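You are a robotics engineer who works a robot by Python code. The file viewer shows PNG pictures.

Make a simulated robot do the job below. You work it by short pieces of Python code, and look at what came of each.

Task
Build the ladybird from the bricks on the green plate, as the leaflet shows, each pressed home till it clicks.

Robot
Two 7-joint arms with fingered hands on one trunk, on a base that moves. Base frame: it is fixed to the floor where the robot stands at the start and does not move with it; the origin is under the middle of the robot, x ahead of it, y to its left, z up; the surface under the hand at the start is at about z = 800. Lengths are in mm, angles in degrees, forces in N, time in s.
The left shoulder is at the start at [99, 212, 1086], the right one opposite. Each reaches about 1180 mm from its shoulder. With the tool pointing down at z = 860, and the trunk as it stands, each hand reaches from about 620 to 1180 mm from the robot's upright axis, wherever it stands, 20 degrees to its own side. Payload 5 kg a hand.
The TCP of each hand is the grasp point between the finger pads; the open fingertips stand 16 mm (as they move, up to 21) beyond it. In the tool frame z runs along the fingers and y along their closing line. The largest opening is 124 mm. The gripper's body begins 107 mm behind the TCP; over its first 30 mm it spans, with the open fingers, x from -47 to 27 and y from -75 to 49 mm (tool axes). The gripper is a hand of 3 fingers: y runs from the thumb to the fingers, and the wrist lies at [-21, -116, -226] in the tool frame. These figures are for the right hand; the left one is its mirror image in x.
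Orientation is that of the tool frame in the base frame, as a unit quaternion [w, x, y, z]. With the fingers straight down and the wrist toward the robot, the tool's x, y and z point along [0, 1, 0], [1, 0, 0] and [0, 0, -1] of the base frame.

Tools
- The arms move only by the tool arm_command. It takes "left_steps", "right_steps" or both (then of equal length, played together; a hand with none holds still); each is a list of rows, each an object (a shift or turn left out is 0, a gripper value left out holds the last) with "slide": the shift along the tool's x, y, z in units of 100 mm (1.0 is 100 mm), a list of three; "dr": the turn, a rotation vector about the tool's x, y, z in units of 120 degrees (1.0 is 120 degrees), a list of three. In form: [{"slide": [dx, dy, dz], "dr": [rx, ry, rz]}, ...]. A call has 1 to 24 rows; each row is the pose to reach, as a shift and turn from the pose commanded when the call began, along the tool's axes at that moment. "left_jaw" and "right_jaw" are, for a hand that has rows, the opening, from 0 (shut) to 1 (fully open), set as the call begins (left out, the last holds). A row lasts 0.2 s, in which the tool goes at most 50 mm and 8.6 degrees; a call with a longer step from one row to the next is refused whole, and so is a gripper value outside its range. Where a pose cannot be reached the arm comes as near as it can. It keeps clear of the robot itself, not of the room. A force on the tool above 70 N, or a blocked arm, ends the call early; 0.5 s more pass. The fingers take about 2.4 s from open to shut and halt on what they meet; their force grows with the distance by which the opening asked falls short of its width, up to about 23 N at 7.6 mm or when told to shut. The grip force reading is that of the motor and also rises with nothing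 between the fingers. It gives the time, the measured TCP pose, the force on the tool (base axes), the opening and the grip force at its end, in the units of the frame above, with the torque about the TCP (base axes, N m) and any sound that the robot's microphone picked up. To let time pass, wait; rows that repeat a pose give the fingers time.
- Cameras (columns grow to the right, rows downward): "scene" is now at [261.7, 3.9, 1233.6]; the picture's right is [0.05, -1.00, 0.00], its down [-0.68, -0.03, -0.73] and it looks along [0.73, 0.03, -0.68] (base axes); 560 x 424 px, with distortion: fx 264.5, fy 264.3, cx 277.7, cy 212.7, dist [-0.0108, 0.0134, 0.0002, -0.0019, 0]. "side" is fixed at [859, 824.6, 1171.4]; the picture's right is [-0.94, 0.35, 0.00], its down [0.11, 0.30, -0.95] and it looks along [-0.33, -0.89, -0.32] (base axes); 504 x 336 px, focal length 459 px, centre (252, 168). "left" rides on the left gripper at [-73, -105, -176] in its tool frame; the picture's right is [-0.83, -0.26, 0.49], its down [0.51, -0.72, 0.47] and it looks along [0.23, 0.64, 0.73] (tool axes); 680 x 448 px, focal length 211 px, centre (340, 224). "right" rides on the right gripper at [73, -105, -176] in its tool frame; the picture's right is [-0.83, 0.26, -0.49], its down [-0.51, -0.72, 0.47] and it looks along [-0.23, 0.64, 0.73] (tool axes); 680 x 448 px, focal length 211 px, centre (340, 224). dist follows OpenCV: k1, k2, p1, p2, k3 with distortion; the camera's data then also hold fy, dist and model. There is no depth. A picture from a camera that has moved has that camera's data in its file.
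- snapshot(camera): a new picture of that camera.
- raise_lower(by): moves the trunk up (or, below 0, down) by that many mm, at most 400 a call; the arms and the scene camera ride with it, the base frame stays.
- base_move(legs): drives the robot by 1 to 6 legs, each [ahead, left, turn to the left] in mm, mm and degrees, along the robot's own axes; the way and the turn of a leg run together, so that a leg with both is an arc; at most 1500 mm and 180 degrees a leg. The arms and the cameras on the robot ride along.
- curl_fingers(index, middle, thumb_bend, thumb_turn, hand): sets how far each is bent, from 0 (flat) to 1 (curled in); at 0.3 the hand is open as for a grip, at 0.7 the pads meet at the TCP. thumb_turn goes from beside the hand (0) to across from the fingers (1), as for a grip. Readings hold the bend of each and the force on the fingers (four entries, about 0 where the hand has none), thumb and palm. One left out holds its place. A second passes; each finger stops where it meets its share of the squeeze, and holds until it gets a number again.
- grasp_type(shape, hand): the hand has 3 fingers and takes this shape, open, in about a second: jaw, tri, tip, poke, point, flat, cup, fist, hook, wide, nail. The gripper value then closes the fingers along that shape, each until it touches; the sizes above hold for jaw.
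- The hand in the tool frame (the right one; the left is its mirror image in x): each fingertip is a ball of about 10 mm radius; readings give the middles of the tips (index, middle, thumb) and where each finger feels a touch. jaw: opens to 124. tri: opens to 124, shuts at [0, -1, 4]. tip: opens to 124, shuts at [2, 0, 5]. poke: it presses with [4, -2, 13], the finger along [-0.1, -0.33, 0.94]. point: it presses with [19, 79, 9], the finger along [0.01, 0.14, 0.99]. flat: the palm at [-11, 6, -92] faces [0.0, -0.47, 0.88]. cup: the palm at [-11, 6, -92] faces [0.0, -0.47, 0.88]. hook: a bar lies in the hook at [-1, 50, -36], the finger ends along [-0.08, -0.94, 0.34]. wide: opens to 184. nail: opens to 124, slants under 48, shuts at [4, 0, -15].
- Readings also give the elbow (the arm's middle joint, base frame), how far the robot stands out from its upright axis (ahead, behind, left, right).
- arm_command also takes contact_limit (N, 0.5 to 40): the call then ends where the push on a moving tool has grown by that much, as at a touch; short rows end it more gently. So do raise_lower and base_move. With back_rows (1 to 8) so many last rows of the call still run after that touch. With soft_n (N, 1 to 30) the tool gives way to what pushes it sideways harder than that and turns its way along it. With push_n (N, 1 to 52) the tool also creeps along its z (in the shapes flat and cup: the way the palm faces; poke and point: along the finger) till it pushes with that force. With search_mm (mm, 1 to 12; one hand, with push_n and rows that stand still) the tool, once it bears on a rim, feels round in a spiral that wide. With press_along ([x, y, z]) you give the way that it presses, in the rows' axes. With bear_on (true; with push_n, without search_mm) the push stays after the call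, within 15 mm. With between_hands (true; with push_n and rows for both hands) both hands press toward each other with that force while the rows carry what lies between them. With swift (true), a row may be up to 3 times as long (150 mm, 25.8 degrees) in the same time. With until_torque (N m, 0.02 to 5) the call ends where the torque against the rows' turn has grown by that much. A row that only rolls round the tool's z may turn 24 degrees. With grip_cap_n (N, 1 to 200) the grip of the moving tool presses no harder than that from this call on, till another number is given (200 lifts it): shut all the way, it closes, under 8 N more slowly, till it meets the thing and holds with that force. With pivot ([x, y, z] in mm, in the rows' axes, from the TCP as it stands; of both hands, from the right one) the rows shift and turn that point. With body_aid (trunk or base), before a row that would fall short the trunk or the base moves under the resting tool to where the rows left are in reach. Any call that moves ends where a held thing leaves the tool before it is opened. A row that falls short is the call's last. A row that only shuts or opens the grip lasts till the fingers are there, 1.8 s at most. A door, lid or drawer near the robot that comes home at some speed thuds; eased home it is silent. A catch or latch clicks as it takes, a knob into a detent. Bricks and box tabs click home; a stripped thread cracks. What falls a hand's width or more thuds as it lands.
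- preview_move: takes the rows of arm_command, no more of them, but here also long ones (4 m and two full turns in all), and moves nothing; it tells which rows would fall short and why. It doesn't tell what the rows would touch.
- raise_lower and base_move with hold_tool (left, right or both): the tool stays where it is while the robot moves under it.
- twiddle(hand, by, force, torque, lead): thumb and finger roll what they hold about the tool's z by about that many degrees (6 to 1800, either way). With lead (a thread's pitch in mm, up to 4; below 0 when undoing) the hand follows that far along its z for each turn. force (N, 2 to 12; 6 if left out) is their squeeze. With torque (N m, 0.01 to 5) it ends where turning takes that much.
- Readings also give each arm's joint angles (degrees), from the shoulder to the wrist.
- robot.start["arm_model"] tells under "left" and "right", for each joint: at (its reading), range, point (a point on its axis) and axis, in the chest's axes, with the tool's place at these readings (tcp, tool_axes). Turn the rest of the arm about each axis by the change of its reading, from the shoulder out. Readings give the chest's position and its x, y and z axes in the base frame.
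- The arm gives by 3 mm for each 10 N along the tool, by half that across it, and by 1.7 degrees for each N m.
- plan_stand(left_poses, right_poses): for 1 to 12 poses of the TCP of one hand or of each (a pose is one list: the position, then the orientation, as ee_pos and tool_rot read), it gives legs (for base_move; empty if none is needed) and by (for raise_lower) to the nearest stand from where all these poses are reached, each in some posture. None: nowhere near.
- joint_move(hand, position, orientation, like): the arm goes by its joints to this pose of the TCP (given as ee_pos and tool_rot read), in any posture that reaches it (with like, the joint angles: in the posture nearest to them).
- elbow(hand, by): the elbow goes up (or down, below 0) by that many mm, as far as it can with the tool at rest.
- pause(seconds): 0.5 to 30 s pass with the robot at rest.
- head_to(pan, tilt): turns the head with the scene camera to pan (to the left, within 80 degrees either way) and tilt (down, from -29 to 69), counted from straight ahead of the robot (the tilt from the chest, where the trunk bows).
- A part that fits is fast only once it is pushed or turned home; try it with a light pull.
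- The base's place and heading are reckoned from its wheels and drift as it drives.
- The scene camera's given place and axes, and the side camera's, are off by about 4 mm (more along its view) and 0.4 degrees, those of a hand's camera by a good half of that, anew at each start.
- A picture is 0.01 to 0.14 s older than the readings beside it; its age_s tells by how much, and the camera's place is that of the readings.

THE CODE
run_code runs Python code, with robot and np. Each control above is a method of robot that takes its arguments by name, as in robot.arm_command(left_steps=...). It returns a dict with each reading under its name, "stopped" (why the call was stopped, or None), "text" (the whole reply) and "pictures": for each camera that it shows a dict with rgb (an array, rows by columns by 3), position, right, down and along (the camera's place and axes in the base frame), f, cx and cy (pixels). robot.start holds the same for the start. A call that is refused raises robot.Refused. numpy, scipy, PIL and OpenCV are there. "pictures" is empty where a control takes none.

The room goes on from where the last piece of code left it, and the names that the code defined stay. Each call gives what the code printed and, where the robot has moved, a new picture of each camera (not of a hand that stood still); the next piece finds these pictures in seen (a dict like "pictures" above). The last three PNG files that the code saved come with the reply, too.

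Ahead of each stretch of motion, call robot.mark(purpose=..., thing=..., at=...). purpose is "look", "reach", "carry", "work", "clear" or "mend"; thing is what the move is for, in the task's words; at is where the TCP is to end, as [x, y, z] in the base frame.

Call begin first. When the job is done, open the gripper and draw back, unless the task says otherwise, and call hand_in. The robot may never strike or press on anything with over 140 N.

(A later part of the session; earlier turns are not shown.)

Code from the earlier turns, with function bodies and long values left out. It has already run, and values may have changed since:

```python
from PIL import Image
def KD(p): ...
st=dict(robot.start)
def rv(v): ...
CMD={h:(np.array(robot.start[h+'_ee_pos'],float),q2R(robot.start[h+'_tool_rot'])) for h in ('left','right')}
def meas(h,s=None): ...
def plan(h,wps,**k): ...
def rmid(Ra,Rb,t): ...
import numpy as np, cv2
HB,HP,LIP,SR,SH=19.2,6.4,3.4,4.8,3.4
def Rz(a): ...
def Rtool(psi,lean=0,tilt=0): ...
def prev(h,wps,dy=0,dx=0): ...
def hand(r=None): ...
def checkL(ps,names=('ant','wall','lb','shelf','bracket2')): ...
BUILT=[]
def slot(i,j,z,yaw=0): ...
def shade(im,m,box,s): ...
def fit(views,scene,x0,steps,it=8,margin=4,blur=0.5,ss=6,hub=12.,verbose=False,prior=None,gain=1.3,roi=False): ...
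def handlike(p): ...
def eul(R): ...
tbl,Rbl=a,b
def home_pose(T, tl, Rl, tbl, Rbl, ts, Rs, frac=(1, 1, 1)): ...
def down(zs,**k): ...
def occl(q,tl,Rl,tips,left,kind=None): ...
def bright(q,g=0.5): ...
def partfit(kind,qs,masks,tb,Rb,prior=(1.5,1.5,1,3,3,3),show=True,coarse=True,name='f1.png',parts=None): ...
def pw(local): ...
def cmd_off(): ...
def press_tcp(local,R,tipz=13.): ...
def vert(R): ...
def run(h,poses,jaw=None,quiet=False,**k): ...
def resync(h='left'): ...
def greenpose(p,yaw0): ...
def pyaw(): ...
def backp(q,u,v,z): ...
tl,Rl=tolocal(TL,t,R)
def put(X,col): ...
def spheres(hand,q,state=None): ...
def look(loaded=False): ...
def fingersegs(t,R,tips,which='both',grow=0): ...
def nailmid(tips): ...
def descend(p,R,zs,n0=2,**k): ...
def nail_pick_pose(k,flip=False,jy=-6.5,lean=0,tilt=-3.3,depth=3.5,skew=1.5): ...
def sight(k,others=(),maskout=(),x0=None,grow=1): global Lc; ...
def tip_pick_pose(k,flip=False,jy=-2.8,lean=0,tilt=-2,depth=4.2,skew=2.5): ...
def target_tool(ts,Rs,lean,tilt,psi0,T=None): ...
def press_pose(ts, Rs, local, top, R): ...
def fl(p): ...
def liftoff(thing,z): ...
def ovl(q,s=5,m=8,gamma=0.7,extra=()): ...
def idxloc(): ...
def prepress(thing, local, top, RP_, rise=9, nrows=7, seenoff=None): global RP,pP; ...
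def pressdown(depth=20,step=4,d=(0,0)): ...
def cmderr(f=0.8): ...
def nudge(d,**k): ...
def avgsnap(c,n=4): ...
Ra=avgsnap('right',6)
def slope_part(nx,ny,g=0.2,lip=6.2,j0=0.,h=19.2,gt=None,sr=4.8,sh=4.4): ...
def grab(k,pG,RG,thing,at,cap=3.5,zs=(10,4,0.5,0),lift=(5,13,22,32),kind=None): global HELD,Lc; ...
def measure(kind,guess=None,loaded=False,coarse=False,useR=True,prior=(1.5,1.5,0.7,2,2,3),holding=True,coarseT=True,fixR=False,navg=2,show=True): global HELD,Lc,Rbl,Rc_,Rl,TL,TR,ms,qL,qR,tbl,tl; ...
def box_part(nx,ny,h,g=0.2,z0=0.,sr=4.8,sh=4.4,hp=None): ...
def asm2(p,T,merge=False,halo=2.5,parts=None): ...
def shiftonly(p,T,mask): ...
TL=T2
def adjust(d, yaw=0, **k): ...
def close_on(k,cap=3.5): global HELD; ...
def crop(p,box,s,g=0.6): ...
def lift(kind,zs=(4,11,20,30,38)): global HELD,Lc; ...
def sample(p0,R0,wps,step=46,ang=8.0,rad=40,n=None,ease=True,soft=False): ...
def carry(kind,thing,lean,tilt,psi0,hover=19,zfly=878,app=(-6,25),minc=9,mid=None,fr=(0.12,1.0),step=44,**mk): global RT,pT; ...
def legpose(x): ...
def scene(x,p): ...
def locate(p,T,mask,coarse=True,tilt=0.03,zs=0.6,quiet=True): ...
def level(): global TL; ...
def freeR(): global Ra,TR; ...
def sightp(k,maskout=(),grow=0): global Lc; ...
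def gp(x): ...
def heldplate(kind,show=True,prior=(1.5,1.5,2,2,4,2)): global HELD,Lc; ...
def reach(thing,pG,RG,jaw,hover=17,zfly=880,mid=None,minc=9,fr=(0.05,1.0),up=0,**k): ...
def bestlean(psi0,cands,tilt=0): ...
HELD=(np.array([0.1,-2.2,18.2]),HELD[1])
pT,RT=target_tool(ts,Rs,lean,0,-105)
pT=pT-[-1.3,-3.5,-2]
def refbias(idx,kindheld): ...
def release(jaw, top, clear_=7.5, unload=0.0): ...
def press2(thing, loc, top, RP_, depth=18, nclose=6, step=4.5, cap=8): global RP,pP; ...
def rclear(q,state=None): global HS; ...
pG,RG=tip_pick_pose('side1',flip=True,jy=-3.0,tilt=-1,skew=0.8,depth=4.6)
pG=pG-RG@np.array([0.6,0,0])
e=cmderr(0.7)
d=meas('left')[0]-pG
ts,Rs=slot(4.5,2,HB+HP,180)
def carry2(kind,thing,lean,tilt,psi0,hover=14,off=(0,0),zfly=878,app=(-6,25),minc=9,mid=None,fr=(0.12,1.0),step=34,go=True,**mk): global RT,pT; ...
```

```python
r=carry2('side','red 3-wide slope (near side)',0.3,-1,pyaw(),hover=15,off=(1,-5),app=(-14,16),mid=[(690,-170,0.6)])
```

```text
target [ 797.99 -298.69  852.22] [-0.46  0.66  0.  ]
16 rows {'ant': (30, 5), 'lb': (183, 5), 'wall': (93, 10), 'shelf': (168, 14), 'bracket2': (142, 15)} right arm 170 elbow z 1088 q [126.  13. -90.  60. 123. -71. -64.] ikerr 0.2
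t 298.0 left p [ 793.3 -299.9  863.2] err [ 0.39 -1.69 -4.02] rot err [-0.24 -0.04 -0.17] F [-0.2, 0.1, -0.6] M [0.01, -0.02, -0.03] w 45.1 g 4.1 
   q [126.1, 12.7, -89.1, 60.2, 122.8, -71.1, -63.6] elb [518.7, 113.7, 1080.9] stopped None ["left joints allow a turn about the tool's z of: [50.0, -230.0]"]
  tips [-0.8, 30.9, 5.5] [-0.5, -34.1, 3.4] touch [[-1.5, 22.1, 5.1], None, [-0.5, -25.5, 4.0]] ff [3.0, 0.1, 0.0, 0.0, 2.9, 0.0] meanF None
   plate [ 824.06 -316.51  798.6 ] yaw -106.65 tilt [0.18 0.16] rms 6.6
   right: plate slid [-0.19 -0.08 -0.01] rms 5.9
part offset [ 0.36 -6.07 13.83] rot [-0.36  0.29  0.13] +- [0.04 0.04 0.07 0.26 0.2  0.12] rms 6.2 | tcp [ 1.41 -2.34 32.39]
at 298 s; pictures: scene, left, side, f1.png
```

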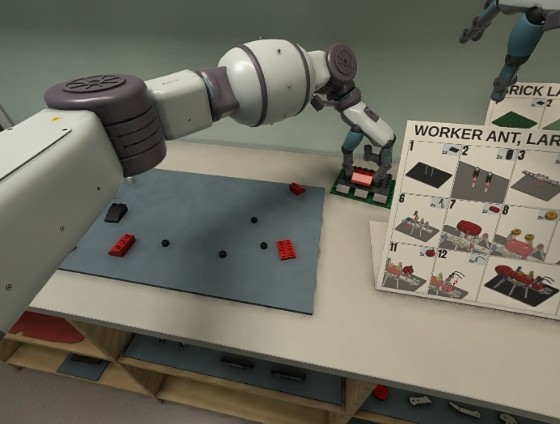

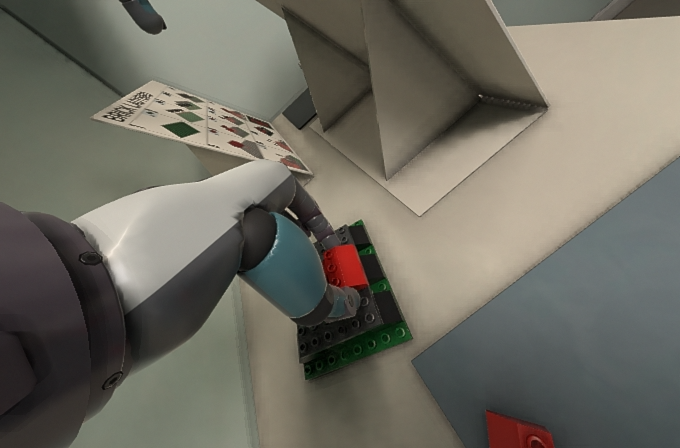

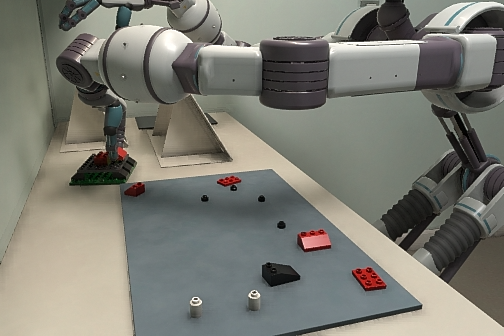

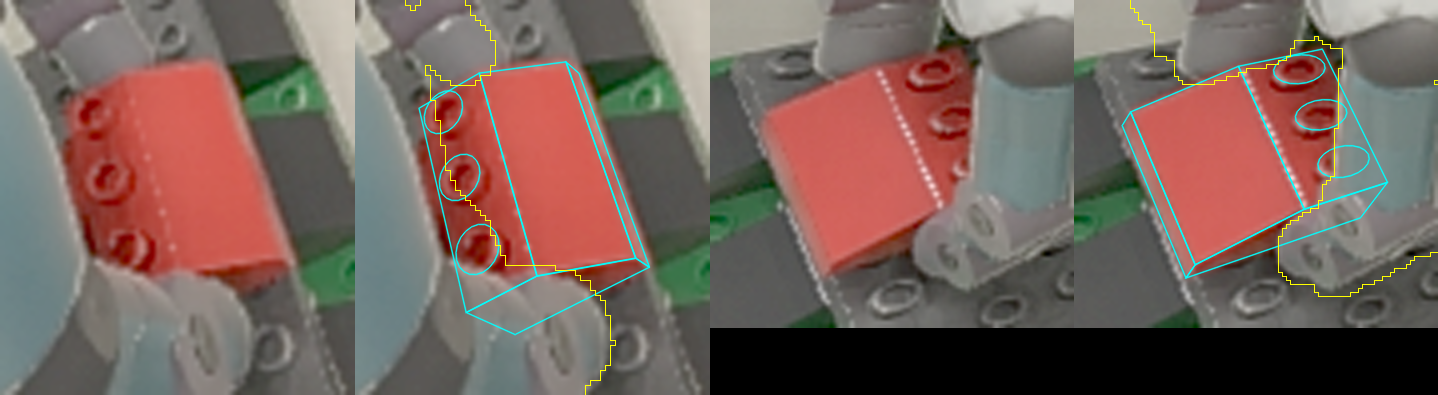

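```python
pHm,RHm=home_pose(TL,tl,Rl,tbl,Rbl,ts+[0,-0.7,0],Rs,frac=(0.5,0.5,1))
r=down((10,7.2)); measure('side'); refbias(-2,'side')
```

```text
t 299.0 left p [ 799.  -302.   857.5] err [ 0.89 -2.65 -3.1 ] rot err [ 0.03 -0.15  0.08] F [0.3, -0.1, 0.4] M [-0.04, -0.04, 0.02] w 45.1 g 3.5 
   q [126.0, 11.9, -90.0, 58.6, 123.5, -70.8, -64.9] elb [522.6, 107.3, 1084.8] stopped None ["left joints allow a turn about the tool's z of: [50.0, -230.0]"]
  tips [-0.8, 30.9, 5.5] [-0.5, -34.1, 3.4] touch [[-1.1, 23.5, 4.4], None, [0.2, -25.2, 4.0]] ff [2.9, 0.0, 0.1, 0.0, 3.0, 0.0] meanF None
  above home [ 0.89 -2.65  4.1 ]
   plate [ 824.46 -316.33  798.79] yaw -106.77 tilt [0.17 0.17] rms 6.5
   right: plate slid [0.06 0.13 0.01] rms 5.8
part offset [ 1.05 -0.79  7.92] rot [-1.83  0.33 -0.04] +- [0.04 0.05 0.07 0.27 0.21 0.12] rms 6.2 | tcp [ 2.05  3.3  26.65]
reference grey offset [ 0.41 -0.53  1.28] rot [ 0.07 -1.68 -0.06] rms 7.8
at 299 s; pictures: scene, left, side, f1.png, b.png
```

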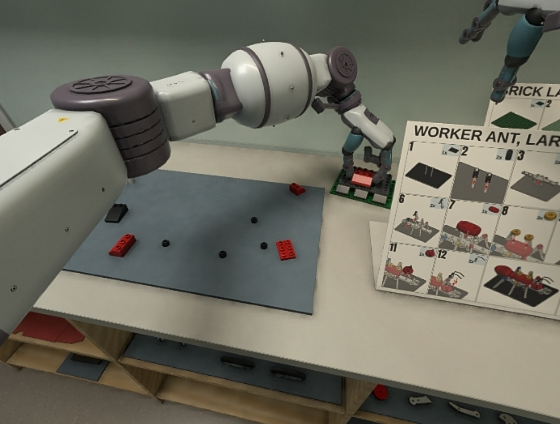

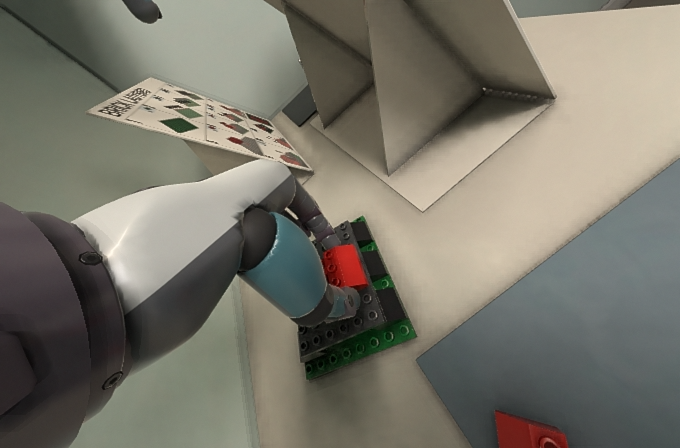

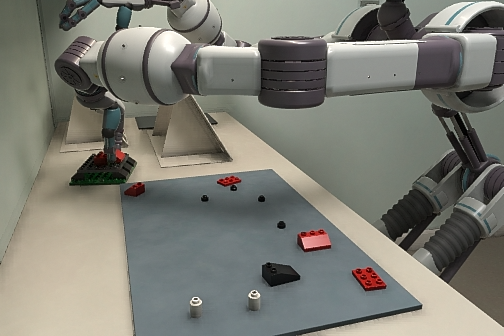

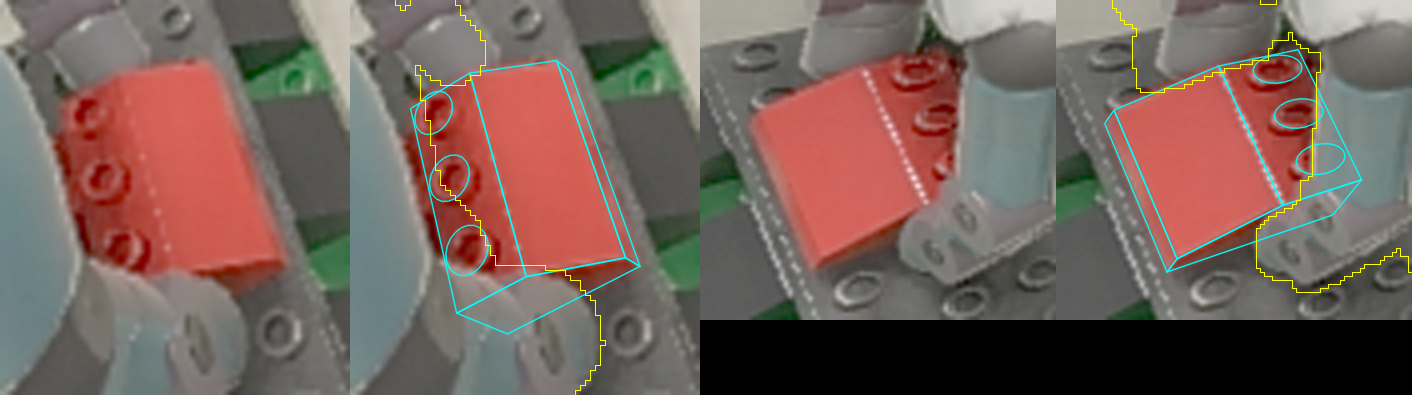

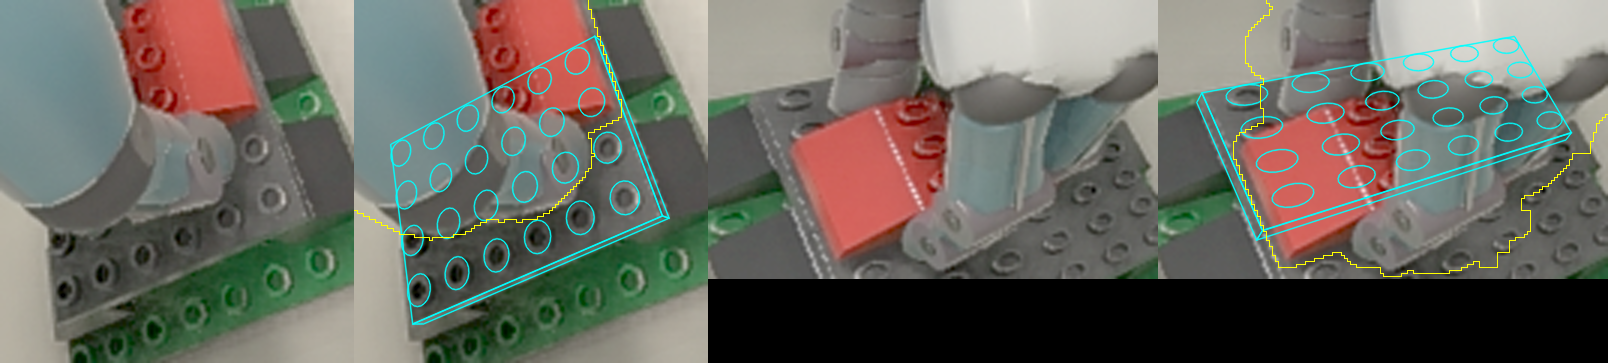

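```python
pHm,RHm=home_pose(TL,tl,Rl,tbl,Rbl,ts+[0.1,-0.65,0],Rs,frac=(0.3,0,0))
r=down((6.3,4.5,3.2)); measure('side')
```

```text
t 299.9 left p [ 797.8 -300.5  854. ] err [-0.55 -2.08 -1.92] rot err [-0.1  -0.04 -0.03] F [0.2, 0.2, 2.0] M [-0.03, 0.02, 0.0] w 45.1 g 3.1 
   q [125.7, 12.5, -89.8, 59.5, 123.1, -70.0, -65.1] elb [519.6, 110.3, 1080.6] stopped None ["left joints allow a turn about the tool's z of: [50.0, -230.0]"]
  tips [-0.8, 30.9, 5.5] [-0.5, -34.1, 3.4] touch [[-0.2, 22.1, 5.0], None, [-0.7, -23.9, 2.9]] ff [3.4, 0.1, 0.0, 0.0, 3.1, 0.0] meanF None
  above home [-0.55 -2.08  1.28]
   plate [ 823.15 -315.68  799.52] yaw -106.82 tilt [0.18 0.15] rms 6.7
   right: plate slid [-0.05 -0.12 -0.  ] rms 6.0
part offset [-0.67 -1.03  4.77] rot [-3.56 -0.23  0.15] +- [0.04 0.05 0.08 0.29 0.2  0.12] rms 6.0 | tcp [ 0.22  3.09 22.87]
at 300 s; pictures: scene, left, side, f1.png
```

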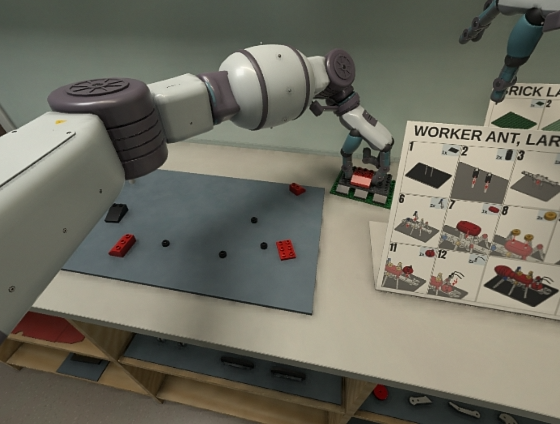

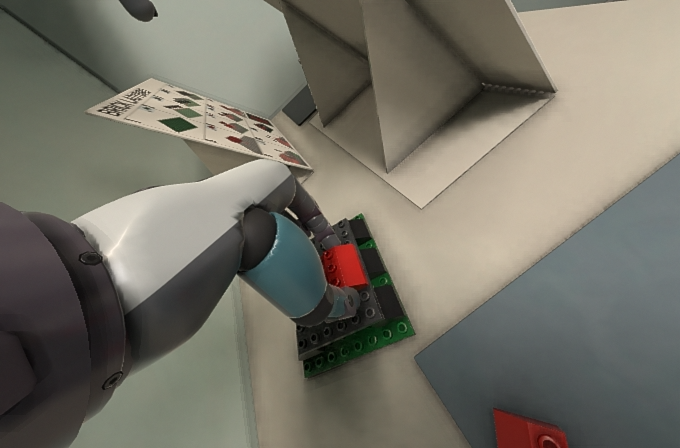

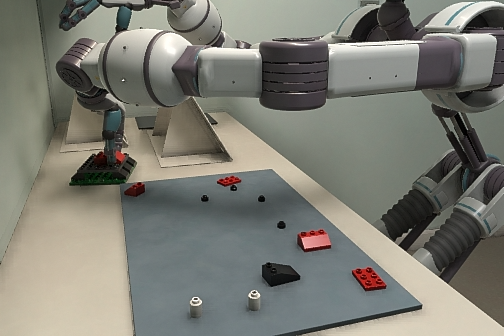

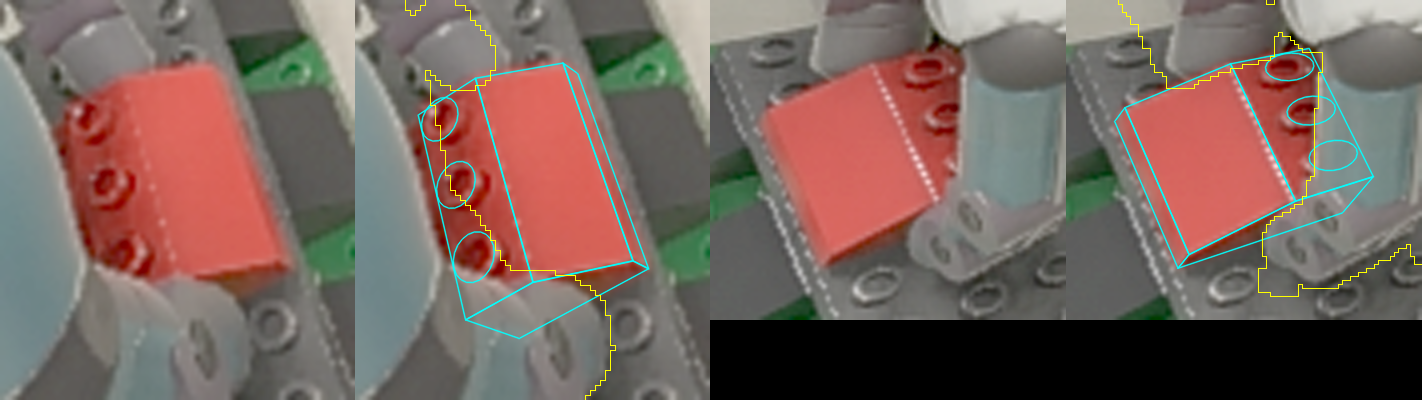

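```python
r=nudge((0.7,0.5,0.0)); hand(r); measure('side',navg=3)
```

```text
t 300.4 left p [ 798.9 -300.8  853.6] err [ 0.28 -1.56 -2.32] rot err [-0.1  -0.04 -0.03] F [-0.1, 1.0, 0.9] M [0.03, 0.0, -0.01] w 45.3 g 3.4 
   q [125.6, 12.4, -89.8, 59.4, 123.0, -70.0, -65.1] elb [521.3, 108.8, 1081.0] stopped None ["left joints allow a turn about the tool's z of: [50.0, -230.0]"]
  tips [-1.7, 29.7, 4.9] [-0.5, -34.1, 3.4] touch [[-1.1, 22.6, 4.6], None, [-0.4, -25.5, 3.3]] ff [2.8, 0.0, 0.0, 0.0, 3.7, 0.0] meanF None
   plate [ 823.95 -315.32  799.87] yaw -106.91 tilt [0.2  0.17] rms 6.7
   right: plate slid [-0.35 -0.02 -0.12] rms 6.1
part offset [ 0.45 -0.89  3.91] rot [-6.45 -0.23 -0.16] +- [0.05 0.05 0.08 0.31 0.22 0.12] rms 6.0 | tcp [ 1.49  3.49 22.22]
at 300 s; pictures: scene, side, f1.png
```

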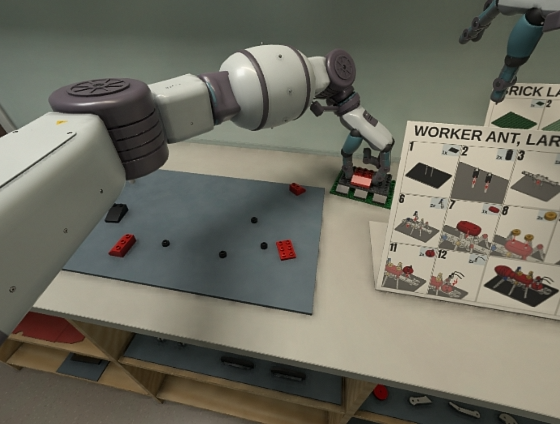

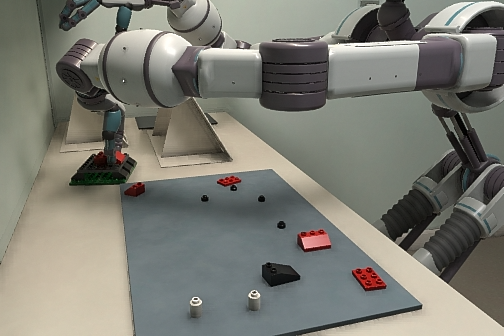

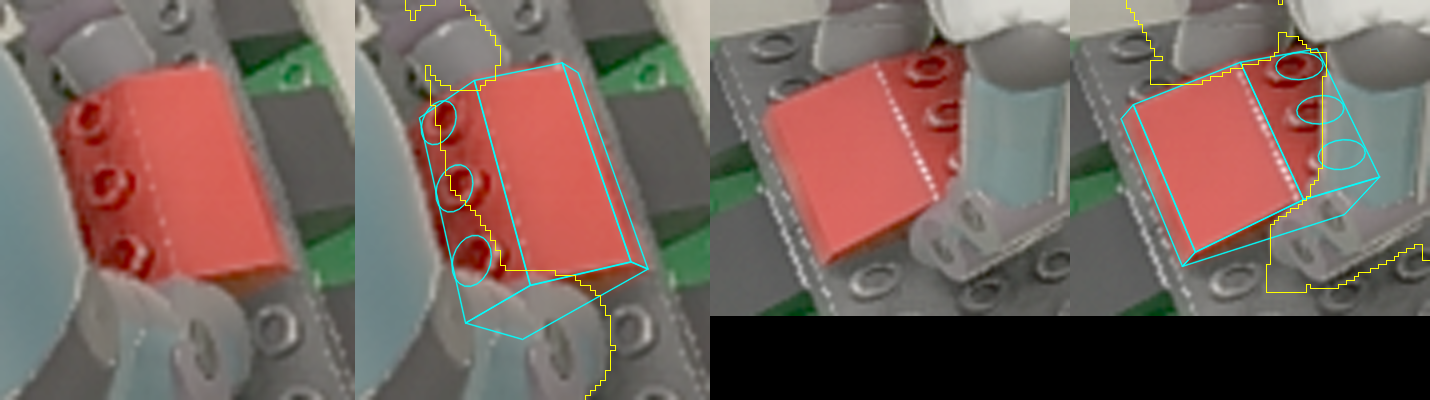

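```python
robot.mark(purpose='work',thing='red 3-wide slope (near side)',at=fl(pw(ts)+[0,0,38]))
r=release(0.42,HB,unload=0.0); measure('side',guess=(tbl,Rbl),holding=False,navg=3)
```

```text
t 302.7 left p [ 798.4 -301.7  877.6] err [-0.22 -2.46 -3.4 ] rot err [-0.24 -0.25  0.08] F [-0.6, 1.0, 0.1] M [-0.03, -0.01, -0.03] w 52.8 g 0.1 
   q [126.8, 12.5, -88.6, 59.6, 122.9, -71.4, -63.9] elb [522.7, 110.6, 1090.4] stopped None ["left joints allow a turn about the tool's z of: [50.0, -230.0]"]
   plate [ 824.27 -315.87  798.  ] yaw -106.87 tilt [0.15 0.15] rms 6.3
   right: plate slid [ 0.04 -0.01  0.02] rms 5.8
part offset [ 0.06 -1.28  3.92] rot [-7.38  0.51  0.35] +- [0.05 0.05 0.08 0.33 0.21 0.13] rms 6.4 | tcp [ 2.15  2.88 47.57]
at 303 s; pictures: scene, left, side, f1.png
```

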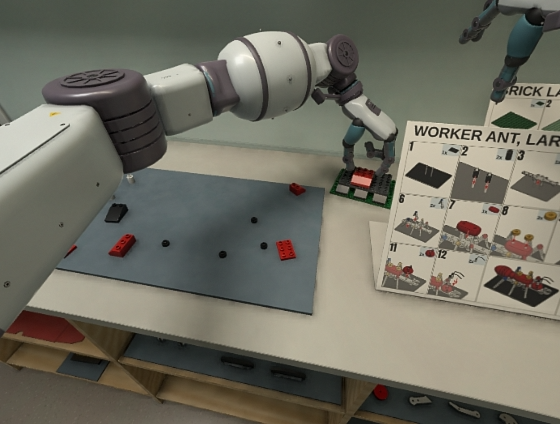

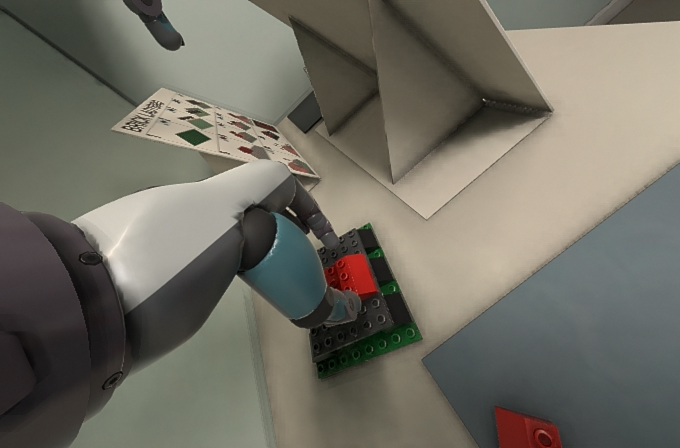

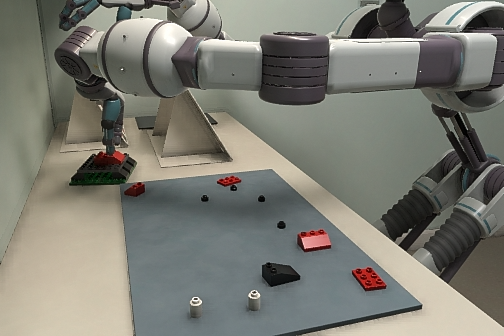

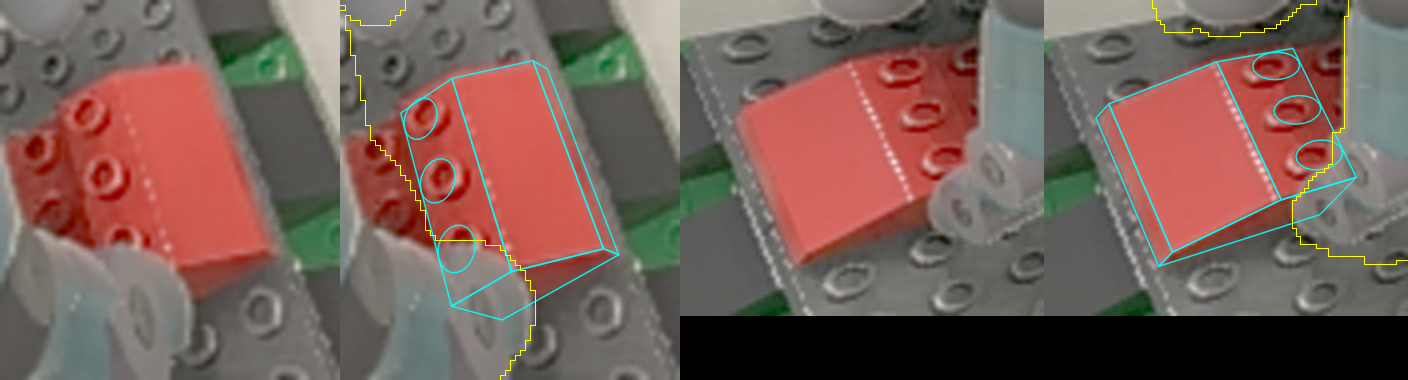

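```python
r=press2('red 3-wide slope (near side)',(4.6,-9.2),HB,Rtool(pyaw(),0,0),depth=19); print('index at',idxloc()); measure('side',guess=(np.array(ts)+[0,0,1],Rs),holding=False,prior=(1.5,1.5,3,4,2,2))
```

```text
touch pose [ 806.42 -294.81  873.1 ]
12 rows {'ant': (91, 7), 'lb': (184, 5), 'wall': (77, 10), 'shelf': (194, 14), 'bracket2': (148, 15)} right arm 159 elbow z 1079 q [126.  11. -89.  56. 123. -74. -67.] ikerr 0.1
t 305.6 left p [ 805.4 -300.1  872.7] err [-1.02 -5.29 18.6 ] rot err [-1.62  0.01 -0.04] F [2.8, -6.3, 34.1] M [-0.6, 0.33, 0.15] w 2.7 g 8.4 
   q [125.7, 10.6, -88.2, 55.1, 123.6, -73.7, -67.1] elb [521.4, 97.4, 1084.8] stopped None ["left joints allow a turn about the tool's z of: [40.0, -220.0]"]
  tips [-3.6, 12.9, 6.3] [0.0, -15.2, 3.6] touch [[-6.2, 16.7, 17.8], None, [-1.5, -18.6, 16.1]] ff [34.6, 0.0, 0.1, 0.0, 7.7, 0.0] meanF None
index at [-11.67  -5.68  36.67]
   plate [ 823.75 -314.51  799.37] yaw -107.00 tilt [0.12 0.15] rms 6.1
   right: plate slid [-0.18 -0.32 -0.02] rms 6.1
part offset [-0.16 -0.7   2.08] rot [-4.55  4.3   0.15] +- [0.05 0.05 0.08 0.31 0.21 0.13] rms 6.2 | tcp [-0.25  9.83 41.21]
at 306 s; pictures: scene, right, left, side, f1.png
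```

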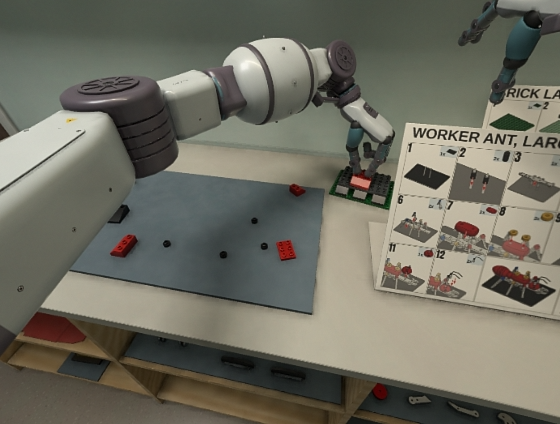

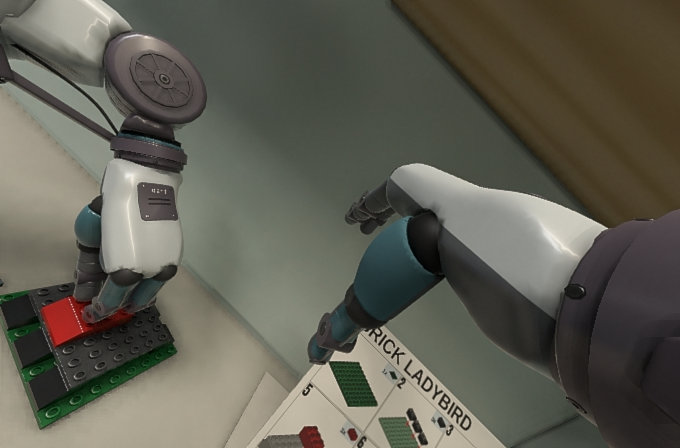

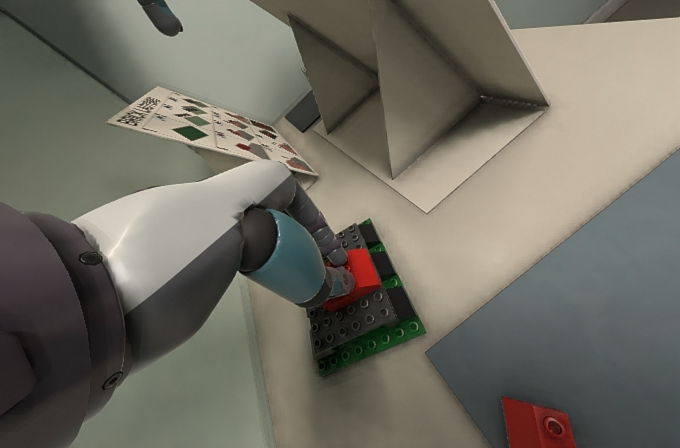

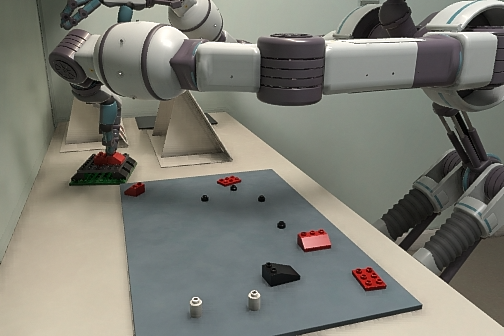

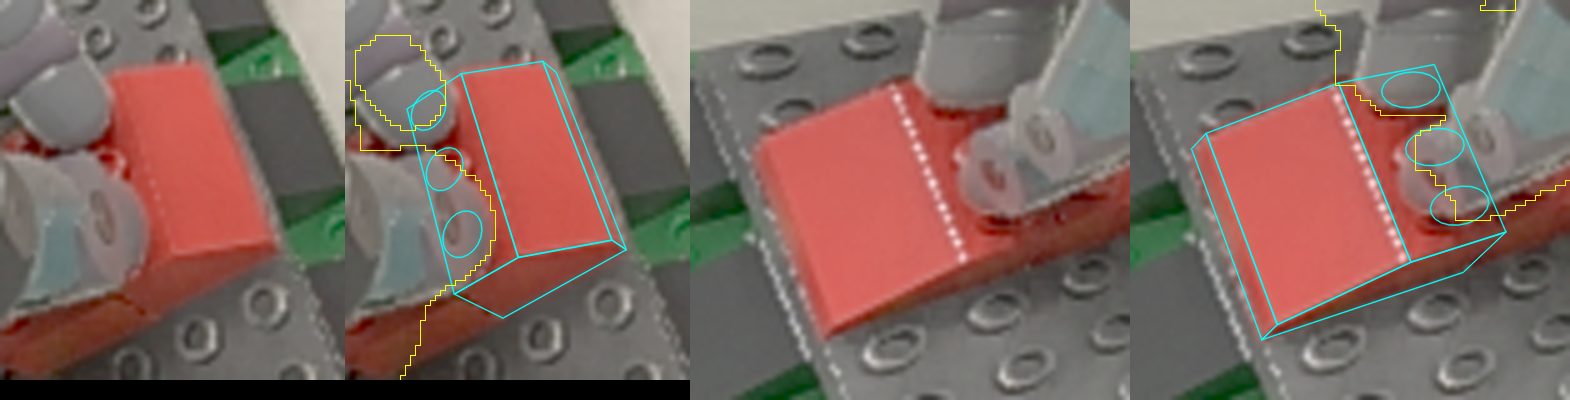

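```python
p0,R0=CMD['left']; c=np.array([0,-1,17.]); ps=[]
for a,dz in ((-1.5,0),(-3,-0.5),(-4.2,-1.5)):
    R1=R0@rv([np.radians(a),0,0]); ps.append((p0+R0@c-R1@c+[0,0,dz],R1))
r=run('left',ps); hand(r); measure('side',guess=(np.array(ts)+[0,0,1],Rs),holding=False,prior=(1.5,1.5,3,4,3,2))
```

```text
t 306.7 left p [ 805.3 -294.6  867.4] err [-1.48 -0.98 14.77] rot err [-0.55 -0.77  0.22] F [-0.6, 3.5, 29.4] M [0.17, 0.01, -0.03] w 2.7 g 7.5 
   q [124.3, 11.9, -86.6, 55.7, 124.4, -73.0, -68.3] elb [519.8, 105.9, 1074.4] stopped None ["left joints allow a turn about the tool's z of: [40.0, -230.0]", 'heard: click']
  tips [-3.3, 10.3, 5.2] [-0.1, -10.3, 1.8] touch [[-2.3, 10.4, 15.0], None, [0.1, -12.5, 12.4]] ff [14.7, 0.0, 0.0, 0.1, 36.1, 0.0] meanF None
   plate [ 822.41 -317.24  798.81] yaw -106.59 tilt [0.14 0.12] rms 6.3
   right: plate slid [ 1.55 -0.7   0.34] rms 6.1
part offset [ 0.21 -0.73  0.82] rot [-4.66  0.15 -0.3 ] +- [0.05 0.05 0.08 0.33 0.21 0.14] rms 6.5 | tcp [-8.37  9.22 36.78]
at 307 s; pictures: scene, left, side, f1.png
```

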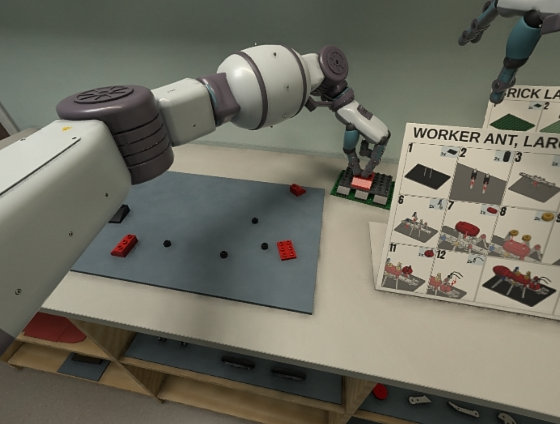

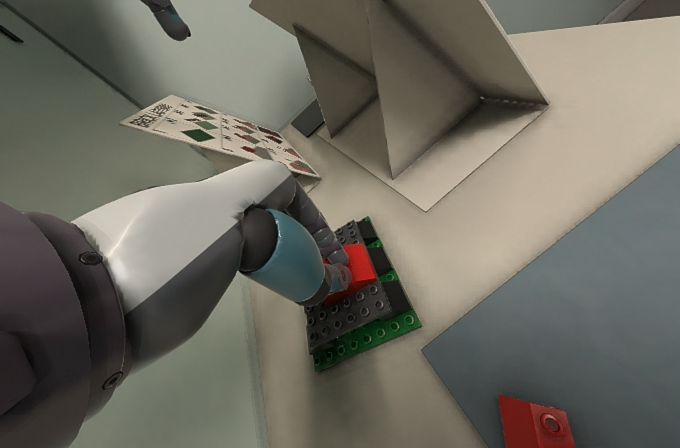

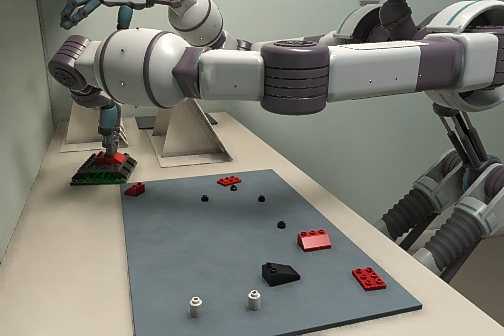

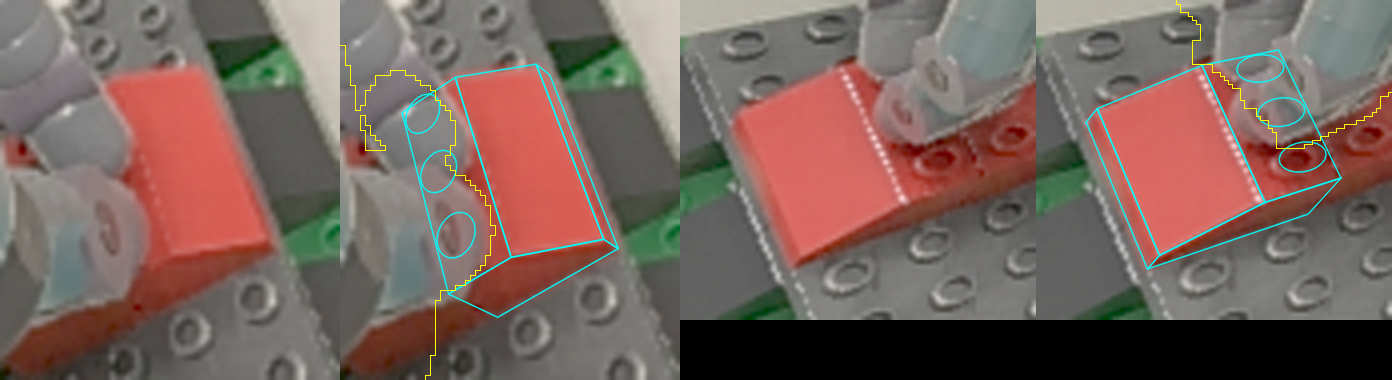

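```python
BUILT.append(('side',ts,Rs))
pG,RG=tip_pick_pose('side2',jy=-3.0,tilt=-1,skew=0.8,depth=4.4)
p0,R0=CMD['left']; print(prev('left',[(p0+[0,0,45],R0),(pG+[0,0,50],RG),(pG,RG)]))
liftoff('red 3-wide slope (near side)',886)
r=reach('red 3-wide slope (far side)',pG,RG,0.52,hover=22,zfly=897,fr=(0.03,0.97))
if r: sight('side2'); freeR()
```

```text
every row is in reach
left fingertips at the last pose, as now bent (base frame): [[536.0, 211.0, 818.0], [523.0, 226.0, 893.0], [516.0, 215.0, 820.0]]
16 rows {'ant': (53, 5), 'lb': (211, 1), 'wall': (91, 10), 'shelf': (168, 14), 'bracket2': (133, 15)} right arm 181 elbow z 1080 q [ 144.   92. -110.  136.   60.  -62.   50.] ikerr 0.1
t 311.4 left p [525.4 212.8 846.7] err [ 0.09 -2.57 -1.32] rot err [ 0.1   0.11 -0.01] F [-0.4, 0.7, -0.5] M [0.01, 0.03, -0.02] w 63.1 g 0.2 
   q [137.2, 92.2, -103.2, 136.5, 60.0, -62.1, 50.2] elb [66.6, 523.7, 1079.8] stopped None ["left joints allow a turn about the tool's z of: [220.0, -110.0]"]
  tips [-0.5, 42.1, 4.9] [0.2, -43.2, 3.7] touch None ff [0.0, 0.1, 0.0, 0.0, 0.1, 0.0] meanF None
side2 [525.27 215.5   -3.33] was [524.6 217.4  -2.9] rms 5.6 tool-cmd [-0.14 -1.91 -1.12]
   plate [ 823.06 -322.41  802.7 ] yaw -107.03 tilt [0.34 0.4 ] rms 6.0
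at 311 s; pictures: scene, right, left, side, f1.png
```

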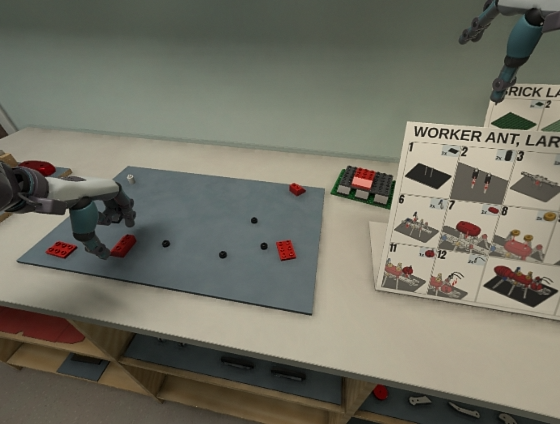

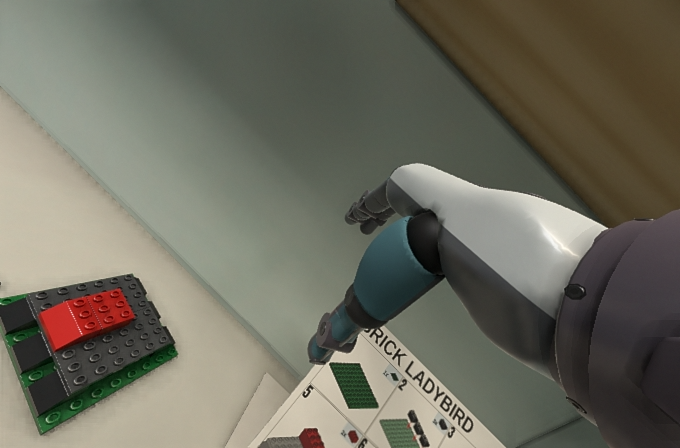

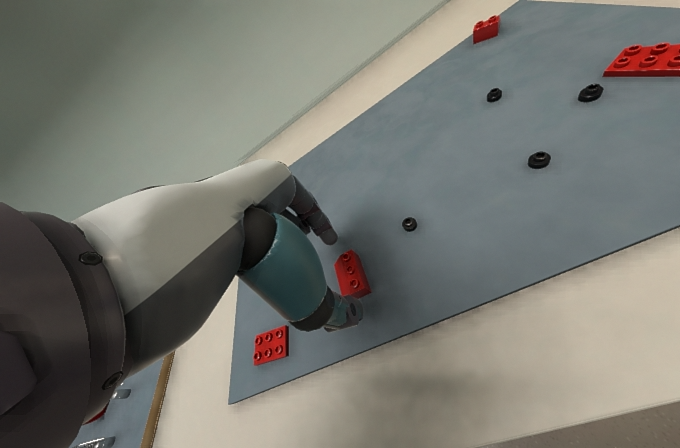

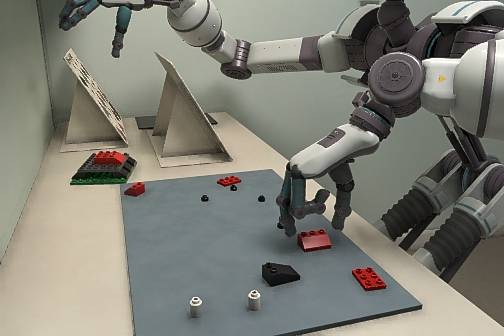

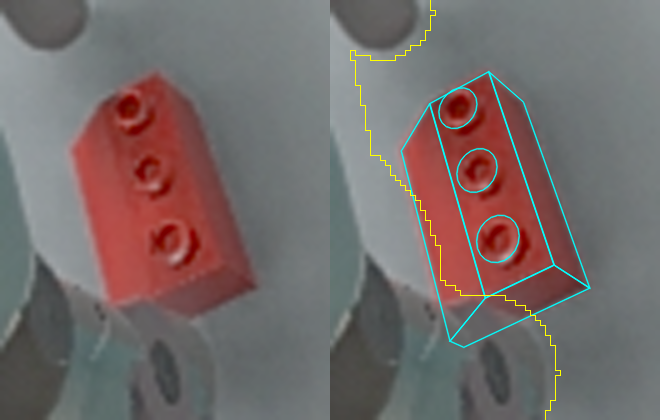

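```python
def zoomR(name='b.png',s=6,box=(0,255,195,440)):
    a,b,c,d=box; im=Ra['rgb'][b:d,a:c]; im=(255*(im/255.)**0.65).astype('u1'); Image.fromarray(cv2.resize(im,None,fx=s,fy=s,interpolation=cv2.INTER_CUBIC)).save(name)
zoomR()
pG,RG=tip_pick_pose('side2',jy=-3.0,tilt=-1,skew=0.8,depth=4.2); pG=pG-RG@np.array([0.6,0,0])
e=cmderr(0.9); e[2]=min(e[2],-1.6); r=descend(pG-e,RG,(13,5,0)); d=meas('left')[0]-pG; print('vs true target',d)
if abs(d[2])<1.5 and np.linalg.norm(d[:2])<1.8 and st['left_contact_force'][2]<2.2: r,mid=close_on('side2',3.5)
```

```text
t 312.5 left p [524.5 213.6 828.1] err [-1.56 -0.98  0.28] rot err [ 0.26 -0.22  0.1 ] F [-0.7, -0.1, 0.2] M [-0.02, -0.01, 0.04] w 63.1 g 0.0 
   q [135.1, 91.9, -104.2, 136.4, 56.9, -59.8, 51.2] elb [68.4, 525.0, 1079.8] stopped None ["left joints allow a turn about the tool's z of: [220.0, -110.0]"]
  tips [-0.5, 42.1, 4.9] [0.2, -43.2, 3.7] touch None ff [0.2, 0.0, 0.0, 0.0, 0.0, 0.1] meanF None
  above target [-1.56 -0.98  0.28]
vs true target [-1.44  0.74  1.88]
at 312 s; pictures: scene, left, side, b.png
```

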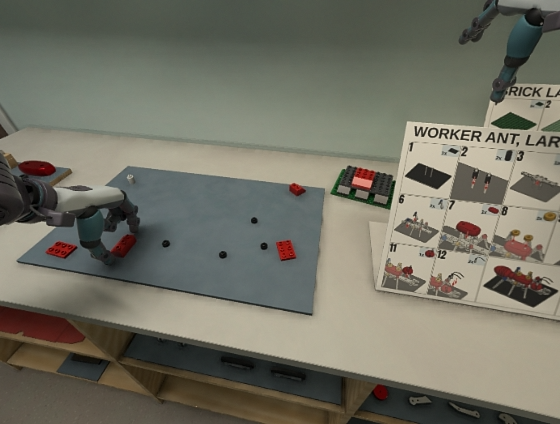

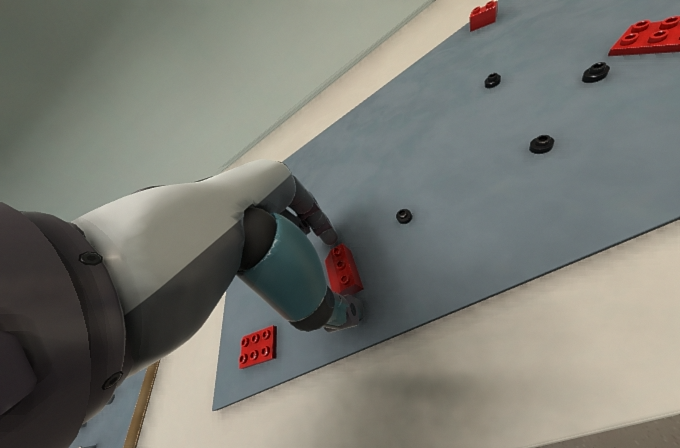

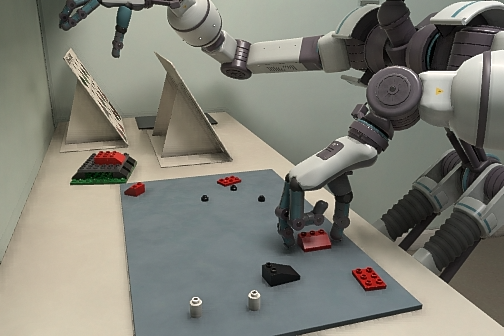

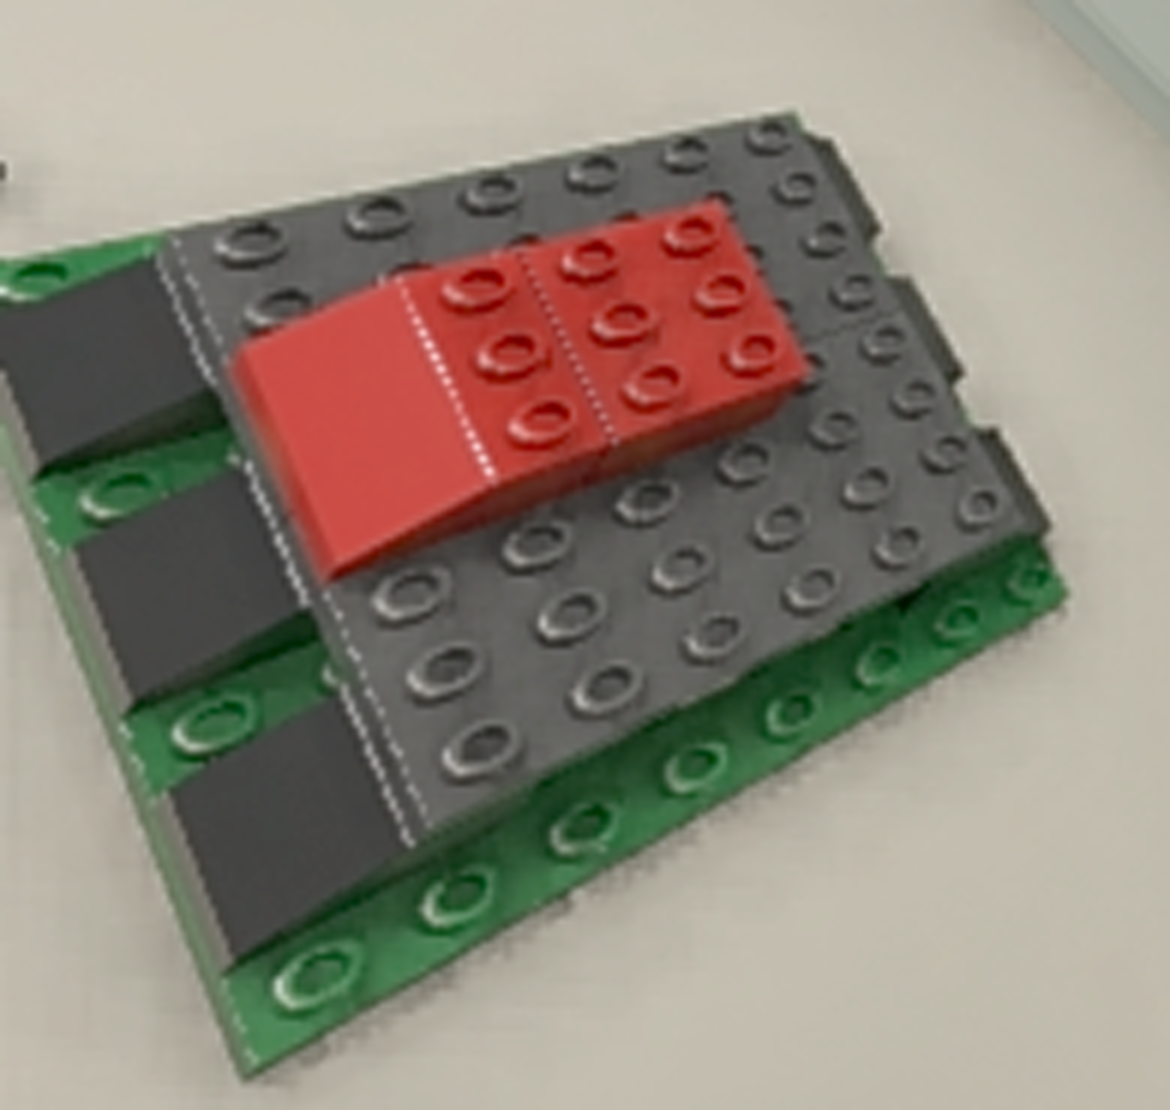

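```python
r=run('left',[(CMD['left'][0]+[0.8,-0.3,-1.3],CMD['left'][1])]); d=meas('left')[0]-pG; print(d)
if st['left_contact_force'][2]<2.2: r,mid=close_on('side2',3.5)
```

```text
t 313.0 left p [525.5 213.3 825.2] err [-1.36 -0.98 -1.32] rot err [ 0.26 -0.22  0.1 ] F [0.2, 0.0, 1.3] M [0.03, 0.0, -0.03] w 63.1 g 0.1 
   q [134.8, 91.9, -104.3, 136.4, 56.6, -59.6, 51.3] elb [67.9, 526.5, 1080.9] stopped None ["left joints allow a turn about the tool's z of: [220.0, -110.0]"]
[-0.44  0.44 -1.02]
t 314.5 left p [525.6 213.2 825.4] err [-1.26 -1.08 -1.12] rot err [ 0.26 -0.22  0.1 ] F [-0.6, 1.9, 5.4] M [0.01, -0.16, 0.05] w 36.2 g 3.1 
   q [134.9, 91.9, -104.3, 136.3, 56.6, -59.6, 51.3] elb [67.3, 525.7, 1081.2] stopped None ["left joints allow a turn about the tool's z of: [220.0, -110.0]"]
  tips [-1.3, 25.8, 5.0] [-0.3, -31.4, 4.4] touch None ff [0.1, 0.0, 0.0, 0.0, 0.1, 0.1] meanF [0.02, -0.1, 0.14]
held at [ 1.83 -0.9  18.34] tips mid [-0.8 -2.8  4.7] apart 57.2
at 315 s; pictures: scene, left, side
```

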